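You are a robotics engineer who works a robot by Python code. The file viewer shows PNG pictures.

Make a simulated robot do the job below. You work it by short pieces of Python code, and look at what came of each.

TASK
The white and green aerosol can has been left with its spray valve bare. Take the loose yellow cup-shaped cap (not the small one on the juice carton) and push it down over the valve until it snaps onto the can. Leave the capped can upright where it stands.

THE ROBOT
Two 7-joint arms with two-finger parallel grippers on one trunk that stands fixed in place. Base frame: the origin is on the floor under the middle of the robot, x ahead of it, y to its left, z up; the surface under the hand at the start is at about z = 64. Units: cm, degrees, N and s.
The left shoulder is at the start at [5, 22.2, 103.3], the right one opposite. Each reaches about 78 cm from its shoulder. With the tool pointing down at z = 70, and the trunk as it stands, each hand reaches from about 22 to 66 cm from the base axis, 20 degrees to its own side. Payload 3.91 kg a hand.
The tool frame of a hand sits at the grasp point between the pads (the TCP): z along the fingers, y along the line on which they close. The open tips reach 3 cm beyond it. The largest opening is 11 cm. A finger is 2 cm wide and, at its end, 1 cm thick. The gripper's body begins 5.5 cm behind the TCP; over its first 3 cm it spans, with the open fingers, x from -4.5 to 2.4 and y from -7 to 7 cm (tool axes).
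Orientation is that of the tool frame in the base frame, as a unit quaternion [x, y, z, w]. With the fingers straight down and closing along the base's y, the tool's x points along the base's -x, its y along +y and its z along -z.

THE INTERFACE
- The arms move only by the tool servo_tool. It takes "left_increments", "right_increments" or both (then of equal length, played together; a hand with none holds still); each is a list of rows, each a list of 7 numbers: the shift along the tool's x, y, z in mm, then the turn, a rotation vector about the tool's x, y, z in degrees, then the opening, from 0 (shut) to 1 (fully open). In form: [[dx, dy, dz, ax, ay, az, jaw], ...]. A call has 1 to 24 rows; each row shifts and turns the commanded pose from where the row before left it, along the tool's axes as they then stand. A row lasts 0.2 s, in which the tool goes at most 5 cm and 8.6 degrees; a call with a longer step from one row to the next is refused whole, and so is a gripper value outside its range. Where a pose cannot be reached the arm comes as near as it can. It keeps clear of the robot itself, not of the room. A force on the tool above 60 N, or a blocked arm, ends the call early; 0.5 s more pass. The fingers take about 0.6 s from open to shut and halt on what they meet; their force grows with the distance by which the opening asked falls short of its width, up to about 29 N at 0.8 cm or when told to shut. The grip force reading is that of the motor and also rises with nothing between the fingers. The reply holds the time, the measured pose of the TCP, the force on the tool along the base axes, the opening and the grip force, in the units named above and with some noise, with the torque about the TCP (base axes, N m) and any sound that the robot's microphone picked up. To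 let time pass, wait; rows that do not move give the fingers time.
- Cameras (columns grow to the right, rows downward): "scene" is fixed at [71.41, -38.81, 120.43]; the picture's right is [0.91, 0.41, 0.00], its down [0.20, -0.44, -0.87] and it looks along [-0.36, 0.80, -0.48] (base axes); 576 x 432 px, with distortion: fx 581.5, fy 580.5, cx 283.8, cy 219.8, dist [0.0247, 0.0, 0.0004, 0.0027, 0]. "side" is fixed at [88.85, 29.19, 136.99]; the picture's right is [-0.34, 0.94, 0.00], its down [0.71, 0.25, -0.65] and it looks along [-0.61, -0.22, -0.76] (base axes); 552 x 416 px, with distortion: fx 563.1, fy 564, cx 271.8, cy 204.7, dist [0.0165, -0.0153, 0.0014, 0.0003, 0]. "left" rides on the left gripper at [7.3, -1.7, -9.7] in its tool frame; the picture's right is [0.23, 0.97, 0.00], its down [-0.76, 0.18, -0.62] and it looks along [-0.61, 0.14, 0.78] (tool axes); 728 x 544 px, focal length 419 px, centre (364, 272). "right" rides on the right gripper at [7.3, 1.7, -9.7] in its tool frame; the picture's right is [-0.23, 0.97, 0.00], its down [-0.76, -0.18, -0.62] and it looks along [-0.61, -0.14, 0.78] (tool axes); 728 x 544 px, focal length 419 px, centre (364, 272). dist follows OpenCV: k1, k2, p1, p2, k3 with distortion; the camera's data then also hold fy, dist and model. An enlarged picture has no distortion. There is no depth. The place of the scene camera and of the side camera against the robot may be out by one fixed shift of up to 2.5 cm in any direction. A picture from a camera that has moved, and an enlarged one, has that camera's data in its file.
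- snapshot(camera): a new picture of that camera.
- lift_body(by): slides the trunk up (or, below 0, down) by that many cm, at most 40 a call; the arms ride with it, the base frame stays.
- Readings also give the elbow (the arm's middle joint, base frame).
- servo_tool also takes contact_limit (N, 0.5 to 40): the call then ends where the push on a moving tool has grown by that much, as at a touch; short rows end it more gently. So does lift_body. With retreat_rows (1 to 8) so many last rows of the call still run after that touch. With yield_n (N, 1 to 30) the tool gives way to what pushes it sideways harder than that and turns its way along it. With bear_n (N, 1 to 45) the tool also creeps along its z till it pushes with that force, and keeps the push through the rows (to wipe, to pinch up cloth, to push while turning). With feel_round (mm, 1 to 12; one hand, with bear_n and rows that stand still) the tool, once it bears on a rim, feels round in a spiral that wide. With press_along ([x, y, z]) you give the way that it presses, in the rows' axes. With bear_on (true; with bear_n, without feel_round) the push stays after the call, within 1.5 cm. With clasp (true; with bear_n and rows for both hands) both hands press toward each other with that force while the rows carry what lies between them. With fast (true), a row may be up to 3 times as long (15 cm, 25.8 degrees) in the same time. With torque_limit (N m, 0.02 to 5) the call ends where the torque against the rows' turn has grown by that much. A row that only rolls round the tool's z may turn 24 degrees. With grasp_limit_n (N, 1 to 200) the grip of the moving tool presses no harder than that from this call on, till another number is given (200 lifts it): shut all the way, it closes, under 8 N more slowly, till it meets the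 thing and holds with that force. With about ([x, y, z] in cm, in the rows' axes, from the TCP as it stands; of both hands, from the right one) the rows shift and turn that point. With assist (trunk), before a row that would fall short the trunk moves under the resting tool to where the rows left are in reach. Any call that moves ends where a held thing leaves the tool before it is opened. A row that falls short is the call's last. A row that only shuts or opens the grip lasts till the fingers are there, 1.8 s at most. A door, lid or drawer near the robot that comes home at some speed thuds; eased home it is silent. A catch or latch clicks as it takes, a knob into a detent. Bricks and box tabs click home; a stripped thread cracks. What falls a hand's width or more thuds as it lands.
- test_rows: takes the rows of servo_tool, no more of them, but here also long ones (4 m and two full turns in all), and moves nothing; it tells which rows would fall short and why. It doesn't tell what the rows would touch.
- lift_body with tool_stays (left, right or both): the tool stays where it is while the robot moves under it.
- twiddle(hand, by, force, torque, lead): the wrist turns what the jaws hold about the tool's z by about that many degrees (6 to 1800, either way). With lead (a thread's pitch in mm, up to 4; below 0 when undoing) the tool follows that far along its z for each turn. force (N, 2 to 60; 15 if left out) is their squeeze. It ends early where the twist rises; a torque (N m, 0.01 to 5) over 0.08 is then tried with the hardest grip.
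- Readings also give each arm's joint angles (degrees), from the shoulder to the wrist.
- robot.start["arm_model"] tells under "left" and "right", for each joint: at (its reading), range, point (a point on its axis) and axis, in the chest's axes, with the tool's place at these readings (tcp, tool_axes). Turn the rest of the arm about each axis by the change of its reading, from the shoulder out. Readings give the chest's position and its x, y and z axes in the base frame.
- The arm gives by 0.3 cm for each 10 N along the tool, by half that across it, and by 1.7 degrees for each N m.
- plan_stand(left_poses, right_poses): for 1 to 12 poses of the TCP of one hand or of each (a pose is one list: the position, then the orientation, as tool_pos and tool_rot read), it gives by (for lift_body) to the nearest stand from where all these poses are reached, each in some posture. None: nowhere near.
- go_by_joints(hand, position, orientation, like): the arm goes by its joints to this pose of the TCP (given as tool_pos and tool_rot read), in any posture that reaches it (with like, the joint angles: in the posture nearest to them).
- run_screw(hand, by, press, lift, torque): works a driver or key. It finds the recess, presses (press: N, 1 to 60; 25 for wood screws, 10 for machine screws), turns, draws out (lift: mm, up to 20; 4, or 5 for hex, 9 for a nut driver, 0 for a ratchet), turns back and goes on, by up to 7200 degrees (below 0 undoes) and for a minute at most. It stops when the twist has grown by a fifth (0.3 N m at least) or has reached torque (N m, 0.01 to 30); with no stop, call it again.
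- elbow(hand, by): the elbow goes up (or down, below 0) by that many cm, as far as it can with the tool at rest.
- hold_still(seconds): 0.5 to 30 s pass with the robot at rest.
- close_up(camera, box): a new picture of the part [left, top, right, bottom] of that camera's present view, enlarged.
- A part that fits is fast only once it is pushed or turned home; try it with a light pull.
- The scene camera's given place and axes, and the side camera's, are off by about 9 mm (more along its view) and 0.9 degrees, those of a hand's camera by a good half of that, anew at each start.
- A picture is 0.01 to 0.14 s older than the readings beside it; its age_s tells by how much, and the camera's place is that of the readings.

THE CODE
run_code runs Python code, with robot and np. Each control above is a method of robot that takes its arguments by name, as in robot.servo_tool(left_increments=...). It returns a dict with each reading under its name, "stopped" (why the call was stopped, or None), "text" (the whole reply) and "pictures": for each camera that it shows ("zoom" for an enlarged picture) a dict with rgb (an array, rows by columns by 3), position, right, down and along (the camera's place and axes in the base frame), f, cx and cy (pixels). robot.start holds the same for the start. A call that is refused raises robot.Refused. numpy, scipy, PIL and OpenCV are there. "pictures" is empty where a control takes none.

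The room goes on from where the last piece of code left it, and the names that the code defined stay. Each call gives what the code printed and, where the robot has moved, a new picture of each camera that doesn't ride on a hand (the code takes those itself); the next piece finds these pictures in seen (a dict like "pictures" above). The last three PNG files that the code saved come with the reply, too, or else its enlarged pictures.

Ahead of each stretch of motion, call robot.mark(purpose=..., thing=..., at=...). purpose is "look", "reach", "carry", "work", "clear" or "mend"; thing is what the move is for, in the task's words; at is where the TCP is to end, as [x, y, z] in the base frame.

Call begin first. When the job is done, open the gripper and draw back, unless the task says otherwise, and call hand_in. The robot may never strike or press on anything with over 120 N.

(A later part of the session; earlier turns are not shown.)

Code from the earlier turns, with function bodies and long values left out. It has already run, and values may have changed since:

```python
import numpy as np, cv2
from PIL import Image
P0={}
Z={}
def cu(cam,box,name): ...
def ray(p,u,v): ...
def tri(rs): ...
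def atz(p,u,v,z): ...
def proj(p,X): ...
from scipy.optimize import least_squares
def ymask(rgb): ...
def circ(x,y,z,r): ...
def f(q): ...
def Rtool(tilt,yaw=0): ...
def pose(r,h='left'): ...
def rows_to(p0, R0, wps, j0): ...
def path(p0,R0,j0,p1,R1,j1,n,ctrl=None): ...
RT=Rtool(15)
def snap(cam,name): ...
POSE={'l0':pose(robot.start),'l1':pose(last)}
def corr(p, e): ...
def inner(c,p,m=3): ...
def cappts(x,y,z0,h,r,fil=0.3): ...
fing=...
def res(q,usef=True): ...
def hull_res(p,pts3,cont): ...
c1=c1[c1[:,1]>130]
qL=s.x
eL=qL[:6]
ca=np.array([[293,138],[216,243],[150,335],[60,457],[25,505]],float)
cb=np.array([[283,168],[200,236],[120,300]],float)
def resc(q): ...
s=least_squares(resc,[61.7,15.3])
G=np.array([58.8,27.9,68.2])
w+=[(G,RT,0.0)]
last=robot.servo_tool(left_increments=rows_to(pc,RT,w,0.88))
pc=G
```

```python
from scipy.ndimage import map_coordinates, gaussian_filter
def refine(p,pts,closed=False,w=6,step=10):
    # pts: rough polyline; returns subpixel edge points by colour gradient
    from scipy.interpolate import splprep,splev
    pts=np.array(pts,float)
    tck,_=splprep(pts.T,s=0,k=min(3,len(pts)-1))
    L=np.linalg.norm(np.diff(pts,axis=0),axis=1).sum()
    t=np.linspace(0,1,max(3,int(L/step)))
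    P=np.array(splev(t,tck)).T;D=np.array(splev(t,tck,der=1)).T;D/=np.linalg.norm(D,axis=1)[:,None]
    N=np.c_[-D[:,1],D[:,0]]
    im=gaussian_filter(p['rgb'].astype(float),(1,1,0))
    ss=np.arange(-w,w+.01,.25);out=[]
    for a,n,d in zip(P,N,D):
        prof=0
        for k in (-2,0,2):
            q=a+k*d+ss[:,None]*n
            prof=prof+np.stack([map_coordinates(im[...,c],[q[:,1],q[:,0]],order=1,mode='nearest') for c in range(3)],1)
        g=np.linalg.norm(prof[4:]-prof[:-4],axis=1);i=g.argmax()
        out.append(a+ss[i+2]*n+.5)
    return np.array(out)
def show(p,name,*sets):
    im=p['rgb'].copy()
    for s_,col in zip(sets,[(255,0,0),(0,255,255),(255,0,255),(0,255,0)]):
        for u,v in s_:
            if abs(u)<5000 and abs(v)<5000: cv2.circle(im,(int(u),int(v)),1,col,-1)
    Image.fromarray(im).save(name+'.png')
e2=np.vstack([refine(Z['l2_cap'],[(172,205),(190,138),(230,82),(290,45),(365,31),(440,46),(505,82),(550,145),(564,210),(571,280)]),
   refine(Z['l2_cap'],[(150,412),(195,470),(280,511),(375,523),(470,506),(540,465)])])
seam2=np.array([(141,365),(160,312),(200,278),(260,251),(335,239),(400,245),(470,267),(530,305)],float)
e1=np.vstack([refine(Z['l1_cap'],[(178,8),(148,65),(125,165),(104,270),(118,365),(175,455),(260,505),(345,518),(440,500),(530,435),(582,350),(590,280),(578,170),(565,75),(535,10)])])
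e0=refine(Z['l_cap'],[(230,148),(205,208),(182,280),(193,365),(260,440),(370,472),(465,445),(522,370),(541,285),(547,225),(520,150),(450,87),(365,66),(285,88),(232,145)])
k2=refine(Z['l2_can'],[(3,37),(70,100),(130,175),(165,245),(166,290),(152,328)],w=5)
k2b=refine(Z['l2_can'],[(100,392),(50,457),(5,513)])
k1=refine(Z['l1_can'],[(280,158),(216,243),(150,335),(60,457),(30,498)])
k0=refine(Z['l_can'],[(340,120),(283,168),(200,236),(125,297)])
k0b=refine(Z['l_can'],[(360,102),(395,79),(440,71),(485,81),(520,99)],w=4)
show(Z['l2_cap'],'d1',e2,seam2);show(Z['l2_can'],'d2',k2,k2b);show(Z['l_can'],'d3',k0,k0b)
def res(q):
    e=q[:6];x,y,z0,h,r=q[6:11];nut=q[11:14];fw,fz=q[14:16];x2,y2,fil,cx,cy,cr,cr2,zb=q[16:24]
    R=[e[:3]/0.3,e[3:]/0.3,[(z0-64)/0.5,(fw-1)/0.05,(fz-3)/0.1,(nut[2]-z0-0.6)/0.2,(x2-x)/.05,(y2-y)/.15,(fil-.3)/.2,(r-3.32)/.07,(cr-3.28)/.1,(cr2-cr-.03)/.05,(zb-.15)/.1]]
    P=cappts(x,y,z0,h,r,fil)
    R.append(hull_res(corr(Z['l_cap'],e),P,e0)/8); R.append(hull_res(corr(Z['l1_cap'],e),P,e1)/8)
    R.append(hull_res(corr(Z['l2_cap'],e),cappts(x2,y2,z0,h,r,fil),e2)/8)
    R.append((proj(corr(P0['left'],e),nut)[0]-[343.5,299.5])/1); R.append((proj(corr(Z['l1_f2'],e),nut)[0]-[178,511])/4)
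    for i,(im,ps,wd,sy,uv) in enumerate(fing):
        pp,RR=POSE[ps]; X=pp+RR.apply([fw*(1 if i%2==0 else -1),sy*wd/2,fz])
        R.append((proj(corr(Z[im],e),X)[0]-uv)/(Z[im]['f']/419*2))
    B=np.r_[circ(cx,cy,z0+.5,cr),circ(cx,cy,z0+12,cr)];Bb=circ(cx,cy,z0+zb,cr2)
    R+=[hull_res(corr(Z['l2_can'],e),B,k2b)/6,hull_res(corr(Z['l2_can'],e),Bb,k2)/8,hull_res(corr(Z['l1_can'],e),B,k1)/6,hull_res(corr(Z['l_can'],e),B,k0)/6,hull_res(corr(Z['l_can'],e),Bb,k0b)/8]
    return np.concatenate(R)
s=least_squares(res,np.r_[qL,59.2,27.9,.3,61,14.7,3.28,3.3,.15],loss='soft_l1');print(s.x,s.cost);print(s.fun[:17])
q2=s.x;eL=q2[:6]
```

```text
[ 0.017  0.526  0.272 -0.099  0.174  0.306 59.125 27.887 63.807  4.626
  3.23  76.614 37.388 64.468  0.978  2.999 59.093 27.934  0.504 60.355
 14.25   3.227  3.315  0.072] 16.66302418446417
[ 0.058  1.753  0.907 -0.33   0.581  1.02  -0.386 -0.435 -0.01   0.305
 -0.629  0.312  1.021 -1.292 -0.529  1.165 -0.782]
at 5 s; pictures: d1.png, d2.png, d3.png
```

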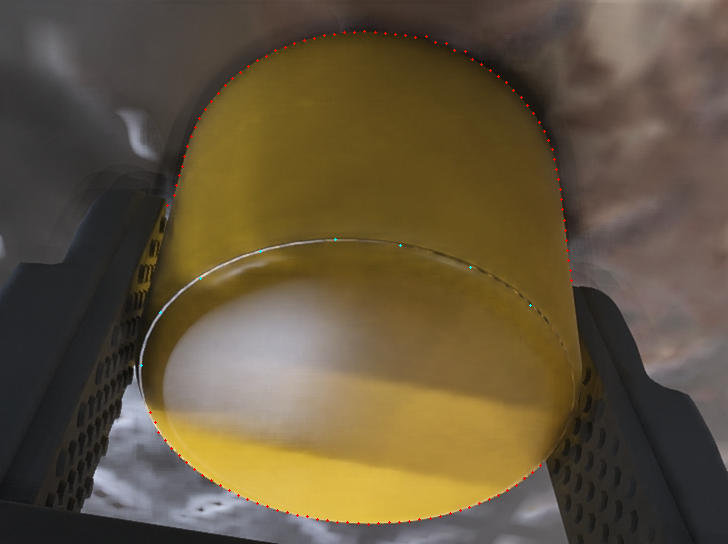

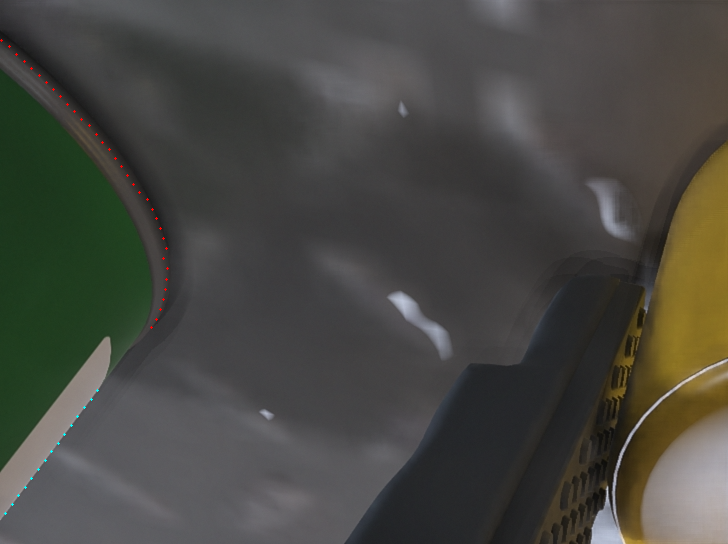

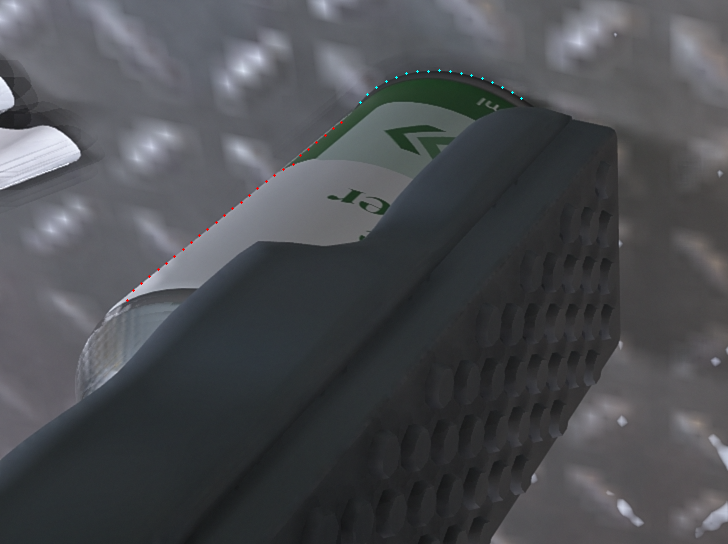

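```python
def ring_res(p,ring,pts):
    return hull_res(p,ring,np.array(pts,float))
D={}
D['r_base']=refine(Z['r_can'],[(135,235),(135,190),(160,135),(215,88),(285,65),(335,78)],w=4)
D['r_side']=np.vstack([refine(Z['r_can'],[(365,103),(450,160),(580,247)]),refine(Z['r_can'],[(158,272),(170,284)],step=5),refine(Z['r_can'],[(280,400),(305,430)],step=8)])
D['r_sh']=refine(Z['r_can'],[(331,430),(340,378),(380,322),(440,277),(510,252),(570,252)],w=4)
D['sc_side']=np.vstack([refine(Z['sc_can'],[(178,140),(168,250),(160,350)],w=4),refine(Z['sc_can'],[(340,195),(326,280),(311,370)],w=4)])
D['sc_base']=refine(Z['sc_can'],[(158,370),(178,401),(235,423),(285,415),(306,397)],w=4)
D['sc_sh']=refine(Z['sc_top'],[(95,255),(130,308),(200,348),(290,362),(370,350),(425,315)],w=5)
D['si_side']=np.vstack([refine(Z['si_can'],[(54,255),(62,305),(70,350)],w=4),refine(Z['si_can'],[(201,235),(202,290),(203,330)],w=4)])
D['si_sh']=refine(Z['si_can'],[(56,251),(80,276),(120,285),(160,278),(188,258)],w=4)
D['l_sh']=refine(Z['l_can'],[(113,308),(140,295),(165,290),(190,289)],w=4)
show(Z['r_can'],'d1',D['r_base'],D['r_side'],D['r_sh']);show(Z['sc_can'],'d2',D['sc_base'],D['sc_side']);show(Z['si_can'],'d3',D['si_side'],D['si_sh'])
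def resk(q,cx=q2[19],cy=q2[20],z0=q2[8]):
    eR,eSc,eSi=q[:6],q[6:12],q[12:18];cr,zs,zv=q[18:21]
    B=np.r_[circ(cx,cy,z0+.5,cr),circ(cx,cy,z0+13,cr)];Bb=circ(cx,cy,z0+.1,cr+.07);Sh=circ(cx,cy,zs,cr)
    R=[eR[:3]/.3,eR[3:]/.3,eSc[:3]/1.2,eSc[3:]/.5,eSi[:3]/1.2,eSi[3:]/.5,[(cr-3.23)/.03]]
    r_,sc,sct,si=corr(Z['r_can'],eR),corr(Z['sc_can'],eSc),corr(Z['sc_top'],eSc),corr(Z['si_can'],eSi)
    R+=[hull_res(r_,Bb,D['r_base'])/6,hull_res(r_,B,D['r_side'])/6,hull_res(r_,Sh,D['r_sh'])/6,hull_res(sc,B,D['sc_side'])/4,hull_res(sc,Bb,D['sc_base'])/6,hull_res(sct,Sh,D['sc_sh'])/8,hull_res(si,B,D['si_side'])/4,hull_res(si,Sh,D['si_sh'])/4,hull_res(corr(Z['l_can'],eL),Sh,D['l_sh'])/6]
    V=[cx,cy,zv]
    R+=[(proj(r_,V)[0]-[567,454])/3,(proj(sct,V)[0]-[281,103])/4,(proj(si,V)[0]-[121,180])/2]
    return np.concatenate(R)
s=least_squares(resk,np.r_[np.zeros(18),3.23,77,81],loss='soft_l1');print(s.x,s.cost,s.fun[-6:]);qk=s.x
```

```text
[-0.269 -0.388  0.275 -0.08  -0.426 -0.179 -2.186 -0.238 -0.632 -0.085
 -0.086 -0.174 -0.169 -1.261 -0.34   0.127 -0.01  -0.003  3.229 76.514
 79.9  ] 12.586173428466015 [-0.444  1.009 -0.007  0.269 -0.058 -0.148]
at 5 s; pictures: d1.png, d2.png, d3.png
```

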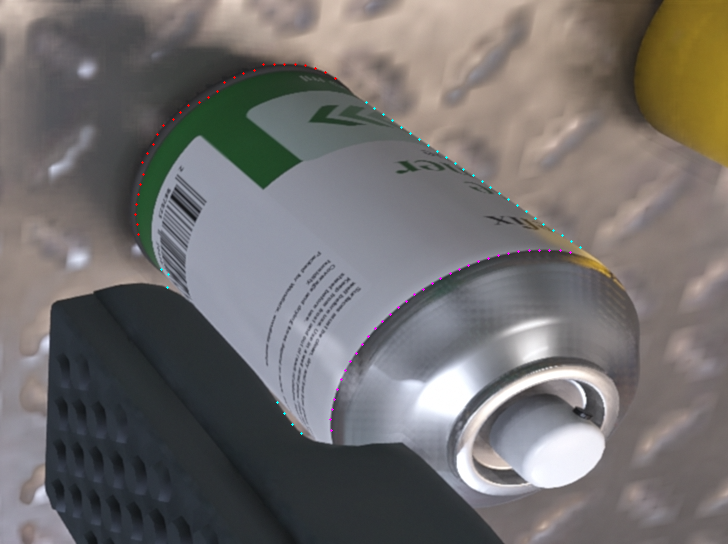

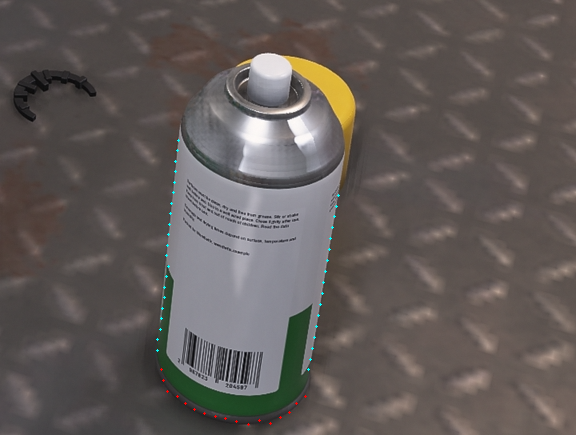

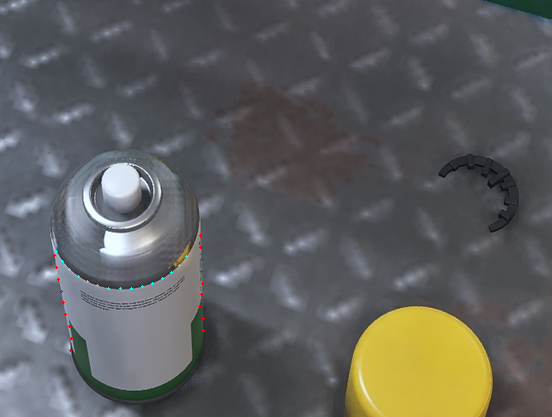

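```python
off=np.array([q2[16],q2[17],q2[8]])-POSE['l2'][0];print(off)
A=np.array([q2[19]-off[0],q2[20]-off[1],85.6])
robot.mark(purpose='carry',thing='yellow cap',at=[float(x) for x in A])
B=np.array([pc,[58.8,27.9,88],[59.6,24,88],A])
t=np.linspace(0,1,400)[:,None]
C=(1-t)**3*B[0]+3*t*(1-t)**2*B[1]+3*t*t*(1-t)*B[2]+t**3*B[3]
L=np.r_[0,np.cumsum(np.linalg.norm(np.diff(C,axis=0),axis=1))]
n=15;tt=np.arange(1,n+1)/n;ss=(0.3*tt+0.7*(3*tt**2-2*tt**3))*L[-1]
w=[(np.array([np.interp(s_,L,C[:,k]) for k in range(3)]),RT,0.0) for s_ in ss]
rows=rows_to(pc,RT,w,0)
print(robot.test_rows(left_increments=rows)['text'])
last=robot.servo_tool(left_increments=rows);print(last['text']);pc=A
snap('left','l3');POSE['l3']=pose(last)
snap('right','r3')
```

```text
[ 0.233  0.014 -4.433]
every row is in reach
time_s: 8.3
left_tool_pos: [60.14, 14.21, 85.4]
left_tool_rot: [0.001, 0.991, 0.0, 0.13]
left_contact_force: [-0.7, 0.1, 0.6]
left_moment: [-0.03, 0.01, -0.02]
left_grip_width: 6.55
left_grasp_force: 29.0
left_joint angles: [82.6, 23.7, -76.8, 68.2, 69.5, -85.9, 42.8]
left_elbow: [32.81, 32.49, 100.63]
right_tool_pos: [45.99, -7.46, 99.15]
right_tool_rot: [0.001, 1.0, -0.001, 0.001]
right_contact_force: [0.0, 0.8, 0.0]
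right_moment: [-0.05, 0.0, -0.02]
right_grip_width: 11.03
right_grasp_force: 0.1
right_joint angles: [96.7, 21.0, -71.9, 85.1, -85.2, 110.8, -113.9]
right_elbow: [33.3, -31.26, 107.83]
left joints allow a turn about the tool's z of: [210.0, -130.0]
trunk travel left (down, up): [-27.5, 20.7]
chest position: [-0.05, -0.02, 103.93]
chest axes: [[1.0, 0.0, 0.0], [0.0, 1.0, 0.0001], [0.0, -0.0001, 1.0]]
at 8 s; pictures: scene, side, l3.png, r3.png
```

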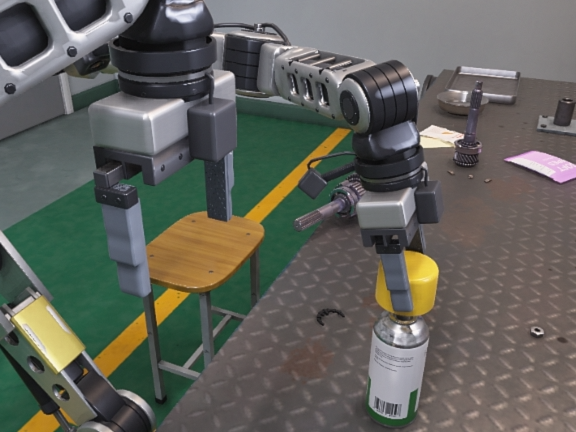

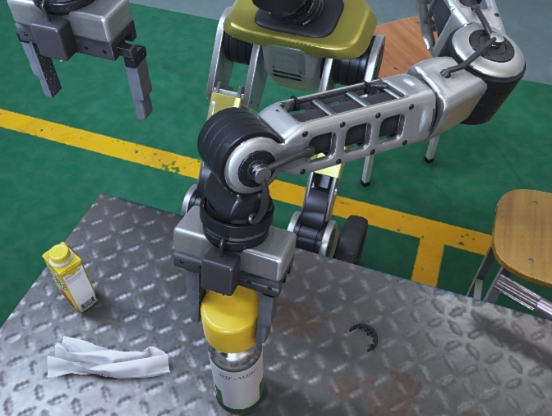

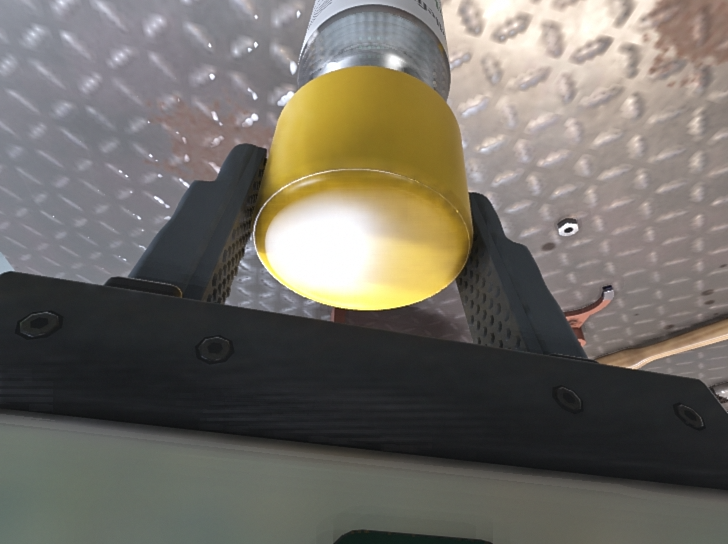

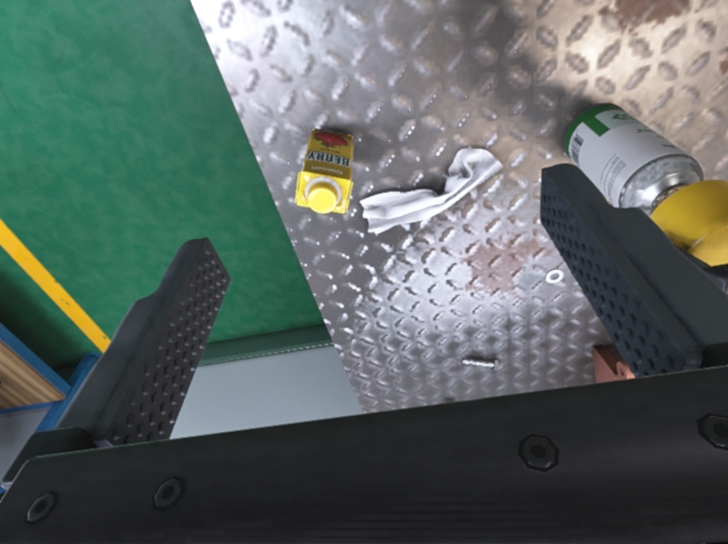

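```python
a=cu('left',[250,0,490,180],'l3_can');b=cu('scene',[330,240,480,380],'sc3');c=cu('side',[170,285,310,416],'si3')
capc=POSE['l3'][0]+off
for p,e,nm in ((a,eL,'d1'),(b,qk[6:12],'d2'),(c,qk[12:18],'d3')):
    pp=corr(p,e)
    show(p,nm,proj(pp,circ(q2[19],q2[20],76.5,3.23))[::2],proj(pp,circ(*capc,3.23))[::2],proj(pp,circ(*(capc+[0,0,4.15]),3.23))[::2])
```

```text
l3_can (544, 728, 3) {'position': array([50.38, 12.45, 92.94]), 'right': array([-0.22 ,  0.974, -0.058]), 'down': array([0.573, 0.177, 0.8  ]), 'along': array([ 0.789,  0.143, -0.597]), 'f': 1267.5, 'cx': 345.9, 'cy': 822.0, 'age_s': 0.018}
sc3 (435, 576, 3) {'position': array([ 71.41, -38.81, 120.43]), 'right': array([0.914, 0.406, 0.   ]), 'down': array([ 0.197, -0.443, -0.875]), 'along': array([-0.355,  0.799, -0.485]), 'f': 1808.7, 'cx': -87.0, 'cy': -62.7, 'age_s': 0.045}
si3 (417, 552, 3) {'position': array([ 88.85,  29.19, 136.99]), 'right': array([-0.335,  0.942,  0.   ]), 'down': array([ 0.714,  0.254, -0.653]), 'along': array([-0.615, -0.219, -0.757]), 'f': 1804.6, 'cx': 377.7, 'cy': -256.5, 'age_s': 0.036}
at 8 s; pictures: d1.png, d2.png, d3.png
```

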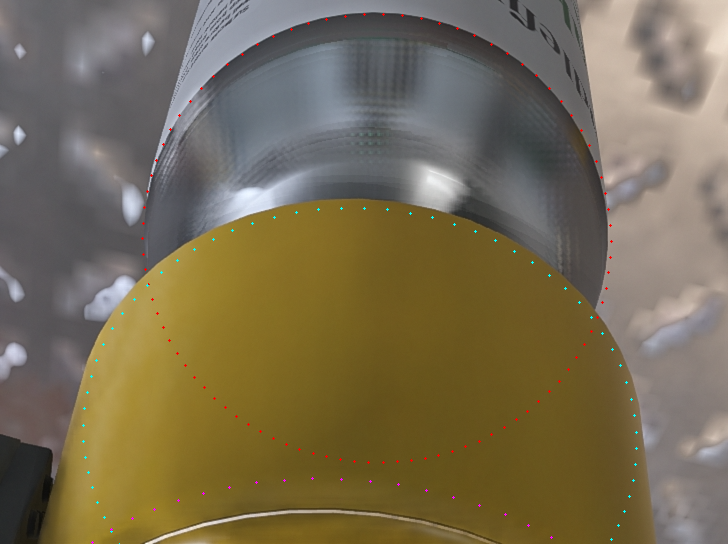

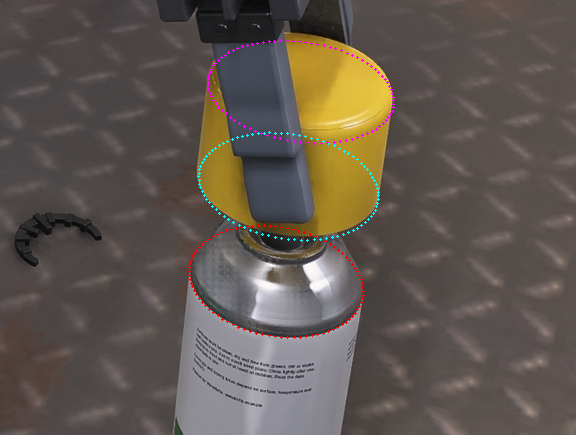

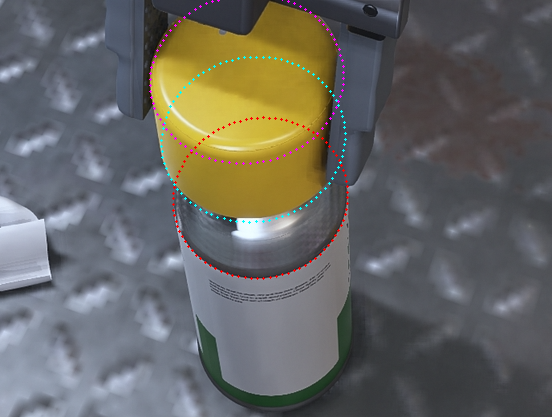

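```python
E={}
E['l_sh']=refine(a,[(160,160),(190,100),(250,48),(310,22),(375,13),(450,25),(520,62),(580,128)],w=5)
E['l_cs']=np.vstack([refine(a,[(198,8),(180,75),(160,145)],w=4),refine(a,[(584,8),(593,90),(601,160)],w=4)])
E['l_rim']=refine(a,[(88,365),(120,303),(190,241),(270,208),(345,198),(430,208),(520,246),(590,300),(630,370)],w=5)
E['l_side']=np.vstack([refine(a,[(80,395),(70,430)],w=5,step=6),refine(a,[(640,420),(647,480),(652,535)],w=5)])
E['sc_side']=np.vstack([refine(b,[(205,95),(201,135),(197,175)],w=4,step=6),refine(b,[(392,115),(386,155),(380,195)],w=4,step=6)])
E['sc_rim']=np.vstack([refine(b,[(200,190),(215,211),(240,227)],w=4,step=6),refine(b,[(325,237),(355,227),(375,208)],w=4,step=6)])
E['sc_cs']=np.vstack([refine(b,[(188,290),(182,350),(175,410)],w=4),refine(b,[(359,315),(349,370),(340,425)],w=4)])
E['sc_sh']=refine(b,[(195,292),(225,322),(280,337),(325,333),(355,312)],w=4)
E['si_rim']=refine(c,[(165,165),(185,195),(220,214),(260,218),(300,206),(322,188)],w=4)
E['si_sh']=refine(c,[(185,240),(215,268),(260,279),(305,268),(335,240)],w=4)
E['si_side']=refine(c,[(153,115),(158,145)],w=4,step=5)
E['si_cs']=np.vstack([refine(c,[(181,245),(190,300),(198,345)],w=4),refine(c,[(349,215),(350,270),(351,320)],w=4)])
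def res3(q):
    cx,cy,cz,kx,ky,rb,rt,cr=q[:8];d1=q[8:11];d2=q[11:14]
    pa=corr(a,eL);pb=corr(b,qk[6:12]+np.r_[d1,0,0,0]);pcc=corr(c,qk[12:18]+np.r_[d2,0,0,0])
    Cp=np.r_[circ(cx,cy,cz,rb),circ(cx,cy,cz+4.1,rt)];Sh=circ(kx,ky,76.5,cr);Bd=np.r_[circ(kx,ky,64.5,cr),Sh]
    R=[d1/.3,d2/.3,[(rb-3.28)/.1,(rt-3.25)/.1,(cr-3.23)/.05]]
    for p,k,sg in((pa,'l',3),(pb,'sc',1.5),(pcc,'si',1.5)):
        R+=[hull_res(p,Cp,E[k+'_rim'])/sg,hull_res(p,Cp,E[k+'_side'])/sg,hull_res(p,Sh,E[k+'_sh'])/sg,hull_res(p,Bd,E[k+'_cs'])/sg]
    return np.concatenate(R)
s=least_squares(res3,np.r_[capc,q2[19],q2[20],3.28,3.25,3.23,np.zeros(6)],loss='soft_l1');print(s.x,s.cost,len(s.fun));q3=s.x
print('can - cap',q3[3:5]-q3[:2],'rim to shoulder',q3[2]-76.5)
```

```text
[60.26  14.191 81.103 60.321 14.23   3.266  3.219  3.212 -0.004  0.068
  0.265 -0.006  0.028  0.222] 16.756735205899226 320
can - cap [0.061 0.039] rim to shoulder 4.602907239663139
at 8 s; pictures: none, as the robot has not moved
```

```python
T=pc+np.array([0.06,0.04,0])
robot.mark(purpose='carry',thing='yellow cap onto the can',at=[float(T[0]),float(T[1]),80.9])
dz=np.cumsum([.5,.5,.5,.5,.5,.5,.4,.3,.2,.15,.15,.15,.15,.15,.15,.15,.15])
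w=[(T-[0,0,d],RT,0.0) for d in dz]
last=robot.servo_tool(left_increments=rows_to(pc,RT,w,0),contact_limit=5);print(last['text'])
cu('left',[250,0,490,180],'l4_can');cu('scene',[330,260,480,400],'sc4');
```

```text
time_s: 12.0
left_tool_pos: [60.09, 14.36, 81.2]
left_tool_rot: [0.001, 0.991, 0.0, 0.13]
left_contact_force: [-0.4, 0.4, -0.4]
left_moment: [-0.05, 0.04, 0.01]
left_grip_width: 6.55
left_grasp_force: 29.2
left_joint angles: [78.2, 23.4, -77.6, 67.0, 66.9, -81.6, 42.6]
left_elbow: [32.59, 32.26, 98.36]
right_tool_pos: [45.99, -7.46, 99.14]
right_tool_rot: [0.001, 1.0, -0.001, 0.001]
right_contact_force: [0.2, 0.5, -0.4]
right_moment: [-0.02, 0.0, 0.01]
right_grip_width: 11.03
right_grasp_force: 0.1
right_joint angles: [96.7, 21.0, -71.9, 85.1, -85.2, 110.8, -113.9]
right_elbow: [33.3, -31.26, 107.83]
left joints allow a turn about the tool's z of: [210.0, -170.0]
trunk travel left (down, up): [-28.1, 20.2]
chest position: [-0.05, -0.02, 103.93]
chest axes: [[1.0, 0.0, 0.0], [0.0, 1.0, 0.0], [0.0, 0.0, 1.0]]
stopped in row 16 (left hand): the force on the tool changed by as much as was asked; the commanded pose now lies on the row's line, as far along as the tool got
l4_can (544, 728, 3) {'position': array([50.39, 12.66, 88.72]), 'right': array([-0.218,  0.974, -0.058]), 'down': array([0.575, 0.176, 0.799]), 'along': array([ 0.788,  0.14 , -0.599]), 'f': 1267.5, 'cx': 345.9, 'cy': 822.0, 'age_s': 0.035}
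sc4 (435, 576, 3) {'position': array([ 71.41, -38.81, 120.43]), 'right': array([0.914, 0.406, 0.   ]), 'down': array([ 0.197, -0.443, -0.875]), 'along': array([-0.355,  0.799, -0.485]), 'f': 1809.8, 'cx': -87.1, 'cy': -124.7, 'age_s': 0.028}
at 12 s; pictures: scene, side, l4_can.png, sc4.png
```

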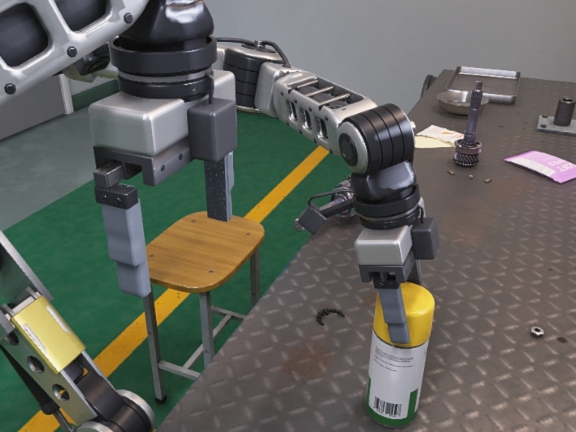

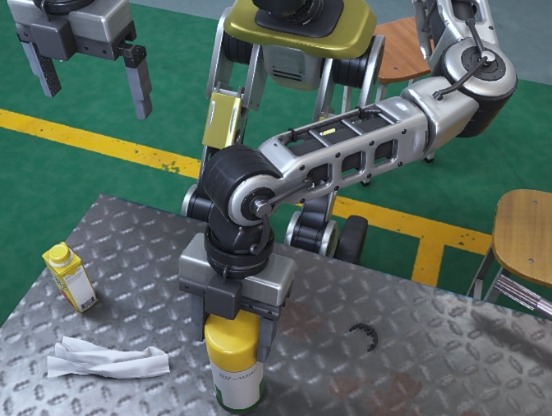

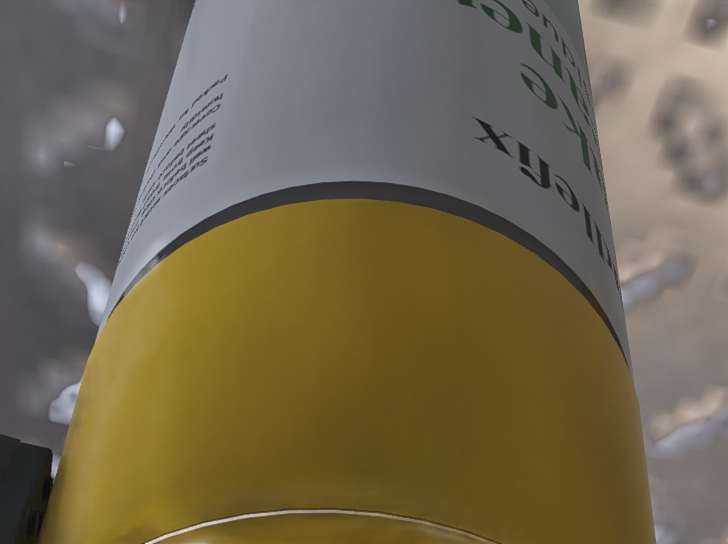

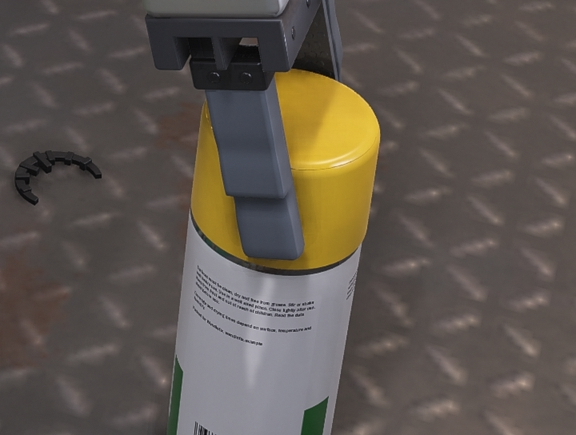

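```python
robot.mark(purpose='work',thing='yellow cap: press until it snaps',at=[60.15,14.3,80.8])
dn=[float(x) for x in RT.inv().apply([0,0,-1])]
last=robot.servo_tool(left_increments=[[0,0,0,0,0,0,0]]*7,bear_n=30,press_along=dn);print(last['text'])
cu('left',[250,0,490,180],'l5_can');cu('scene',[330,260,480,400],'sc5');
```

```text
time_s: 13.5
left_tool_pos: [60.12, 14.31, 81.18]
left_tool_rot: [0.0, 0.991, 0.002, 0.137]
left_contact_force: [-4.0, 4.1, 29.8]
left_mean force: [-3.39, 2.59, 21.75]
left_moment: [0.02, 0.16, -0.04]
left_grip_width: 6.55
left_grasp_force: 28.7
left_joint angles: [77.8, 23.2, -77.4, 66.9, 66.0, -81.1, 42.7]
left_elbow: [32.58, 32.05, 98.49]
right_tool_pos: [45.73, -7.41, 99.28]
right_tool_rot: [0.001, 1.0, 0.0, 0.003]
right_contact_force: [-0.7, -0.7, -0.5]
right_mean force: [0.18, 0.16, 0.36]
right_moment: [0.0, 0.03, 0.01]
right_grip_width: 11.03
right_grasp_force: 0.0
right_joint angles: [96.6, 21.0, -72.0, 85.2, -85.2, 110.8, -113.9]
right_elbow: [33.3, -31.21, 107.74]
left joints allow a turn about the tool's z of: [210.0, -170.0]
trunk travel left (down, up): [-28.1, 20.2]
chest position: [-0.14, -0.12, 103.86]
chest axes: [[1.0, 0.0, 0.0034], [0.0, 1.0, 0.0005], [-0.0034, -0.0005, 1.0]]
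heard: snap
l5_can (544, 728, 3) {'position': array([50.47, 12.64, 88.53]), 'right': array([-0.217,  0.974, -0.06 ]), 'down': array([0.563, 0.175, 0.807]), 'along': array([ 0.797,  0.142, -0.587]), 'f': 1267.5, 'cx': 345.9, 'cy': 822.0, 'age_s': 0.017}
sc5 (435, 576, 3) {'position': array([ 71.41, -38.81, 120.43]), 'right': array([0.914, 0.406, 0.   ]), 'down': array([ 0.197, -0.443, -0.875]), 'along': array([-0.355,  0.799, -0.485]), 'f': 1809.8, 'cx': -87.1, 'cy': -124.7, 'age_s': 0.044}
at 14 s; pictures: scene, side, l5_can.png, sc5.png
```

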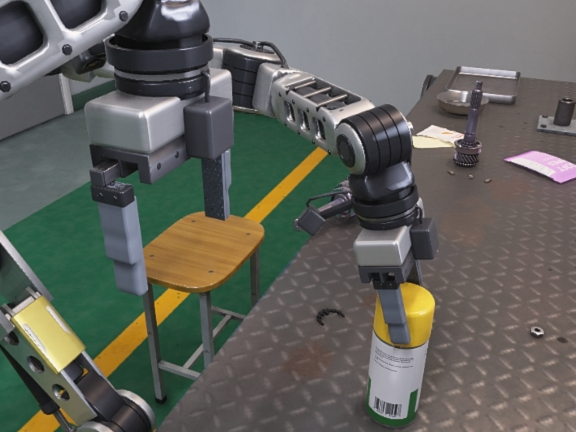

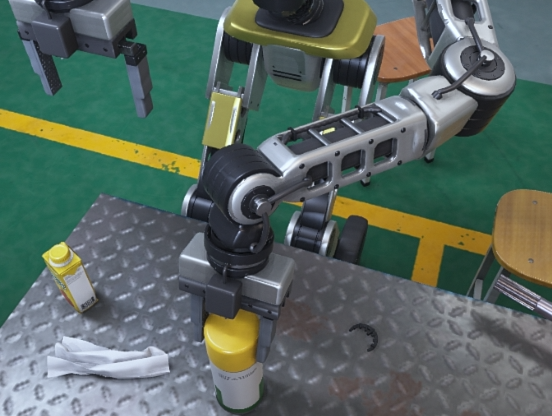

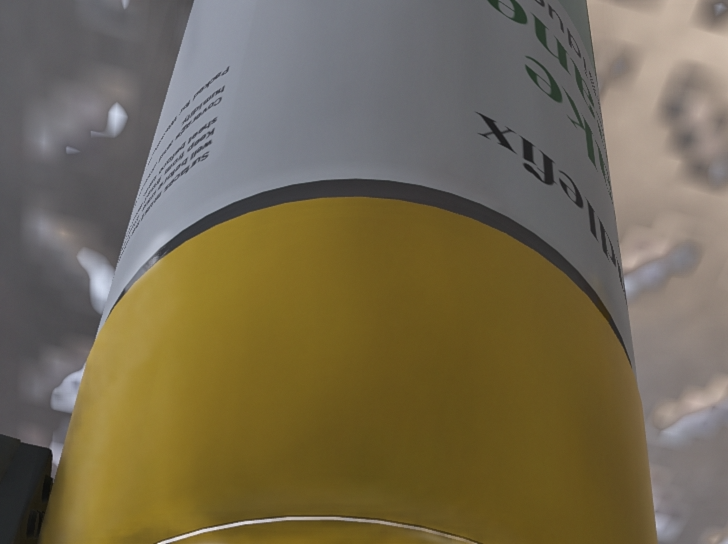

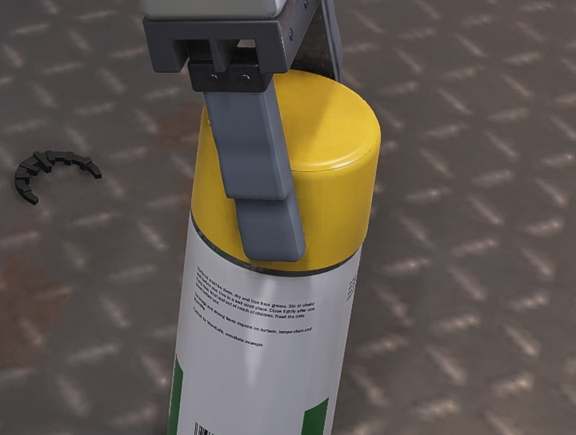

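```python
r=robot.snapshot(camera='left');print(r['text'])
cu('side',[170,300,310,416],'si5');
```

```text
taken
si5 (417, 552, 3) {'position': array([ 88.85,  29.19, 136.99]), 'right': array([-0.335,  0.942,  0.   ]), 'down': array([ 0.714,  0.254, -0.653]), 'along': array([-0.615, -0.219, -0.757]), 'f': 2039.6, 'cx': 391.0, 'cy': -344.3, 'age_s': 0.035}
at 14 s; pictures: si5.png
```

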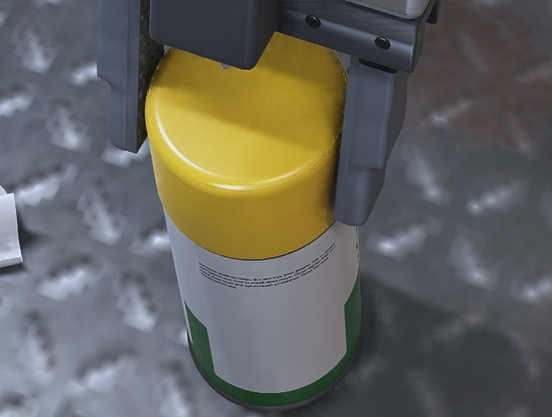

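```python
END=np.array([53.5,19.0,91.0])
robot.mark(purpose='clear',thing='capped can',at=[float(x) for x in END])
up=-np.array(dn)
last=robot.servo_tool(left_increments=[[*map(float,up*3.5),0,0,0,0]]*2);print(last['left_tool_pos'],last['left_contact_force'],last['stopped'])
if last['left_contact_force'][2]>-1.5:
    p1,_=pose(last)
    w=[(p1,RT,0.85)]
    last=robot.servo_tool(left_increments=rows_to(p1,RT,w,0));print(last['left_tool_pos'],last['left_contact_force'],last['left_grip_width'],last['stopped'])
    p1,_=pose(last)
    if last['left_grip_width']>8:
        w=path(p1,RT,.85,END,RT,1.0,8,ctrl=[59.3,14.3,90])
        last=robot.servo_tool(left_increments=rows_to(p1,RT,w,.85));print(last['text'])
        cu('scene',[320,270,500,432],'sc6');cu('side',[170,300,310,416],'si6');cu('right',[555,85,728,250],'r6')
```

```text
[60.13, 14.28, 80.94] [-1.7, 3.0, 19.1] None
[60.31, 14.33, 81.11] [0.3, 0.1, -0.3] 9.33 None
time_s: 17.5
left_tool_pos: [53.5, 19.11, 89.77]
left_tool_rot: [-0.001, 0.991, -0.002, 0.131]
left_contact_force: [-0.2, -1.0, -0.2]
left_moment: [0.02, 0.03, -0.02]
left_grip_width: 11.01
left_grasp_force: 0.1
left_joint angles: [81.9, 38.9, -70.4, 91.1, 72.5, -94.6, 48.6]
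left_elbow: [29.22, 39.36, 101.18]
right_tool_pos: [45.9, -7.37, 99.27]
right_tool_rot: [0.001, 1.0, 0.001, -0.001]
right_contact_force: [-0.5, -0.5, 0.3]
right_moment: [-0.01, -0.01, 0.03]
right_grip_width: 11.03
right_grasp_force: 0.1
right_joint angles: [96.7, 21.0, -71.9, 85.1, -85.2, 110.8, -113.9]
right_elbow: [33.27, -30.95, 107.72]
left joints allow a turn about the tool's z of: [220.0, -130.0]
trunk travel left (down, up): [-28.0, 20.2]
chest position: [0.12, -0.1, 103.83]
chest axes: [[1.0, 0.0, 0.0], [0.0, 1.0, -0.0001], [0.0, 0.0001, 1.0]]
sc6 (435, 576, 3) {'position': array([ 71.41, -38.81, 120.43]), 'right': array([0.914, 0.406, 0.   ]), 'down': array([ 0.197, -0.443, -0.875]), 'along': array([-0.355,  0.799, -0.485]), 'f': 1565.2, 'cx': -49.4, 'cy': -134.7, 'age_s': 0.037}
si6 (417, 552, 3) {'position': array([ 88.85,  29.19, 136.99]), 'right': array([-0.335,  0.942,  0.   ]), 'down': array([ 0.714,  0.254, -0.653]), 'along': array([-0.615, -0.219, -0.757]), 'f': 2039.6, 'cx': 391.0, 'cy': -344.3, 'age_s': 0.028}
r6 (544, 728, 3) {'position': array([ 38.68,  -5.64, 108.99]), 'right': array([0.228, 0.974, 0.   ]), 'down': array([ 0.761, -0.178,  0.623]), 'along': array([ 0.607, -0.142, -0.782]), 'f': 1382.7, 'cx': -472.1, 'cy': 616.5, 'age_s': 0.025}
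at 17 s; pictures: scene, side, sc6.png, si6.png, r6.png
```

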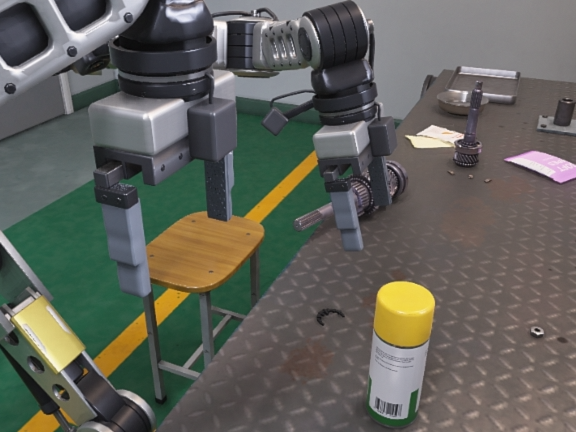

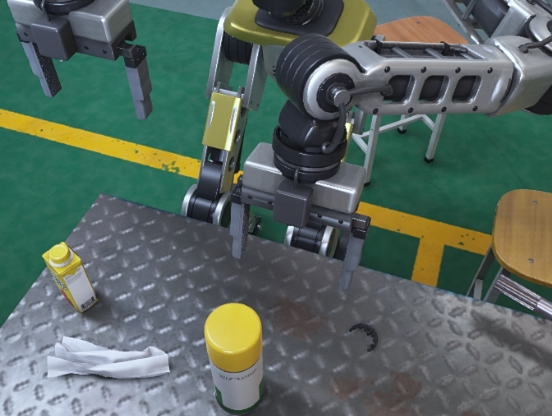

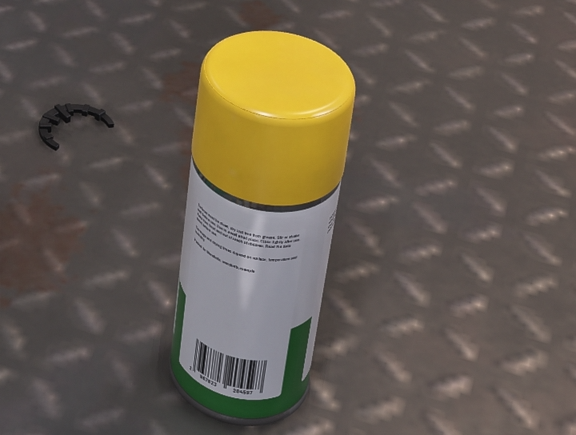

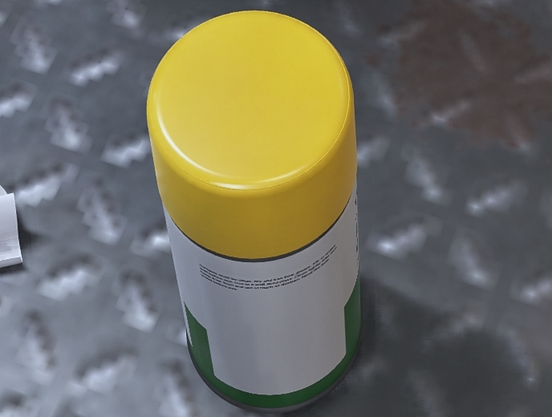

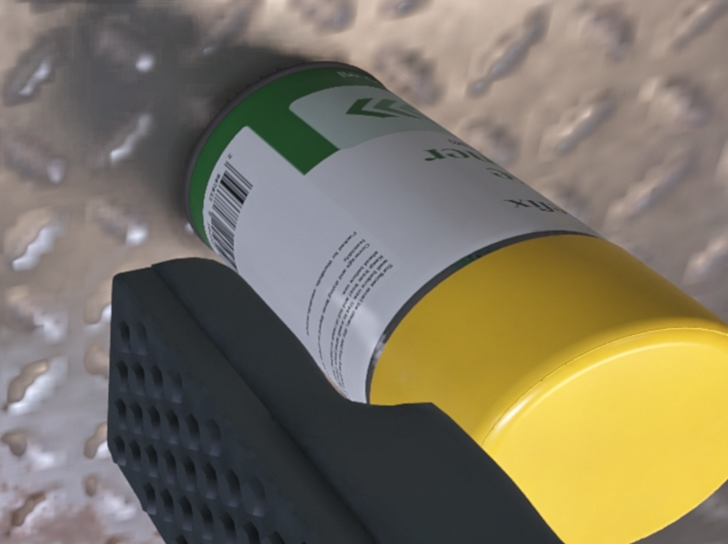

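Request:
hand_in()

```text
Handed in.
```

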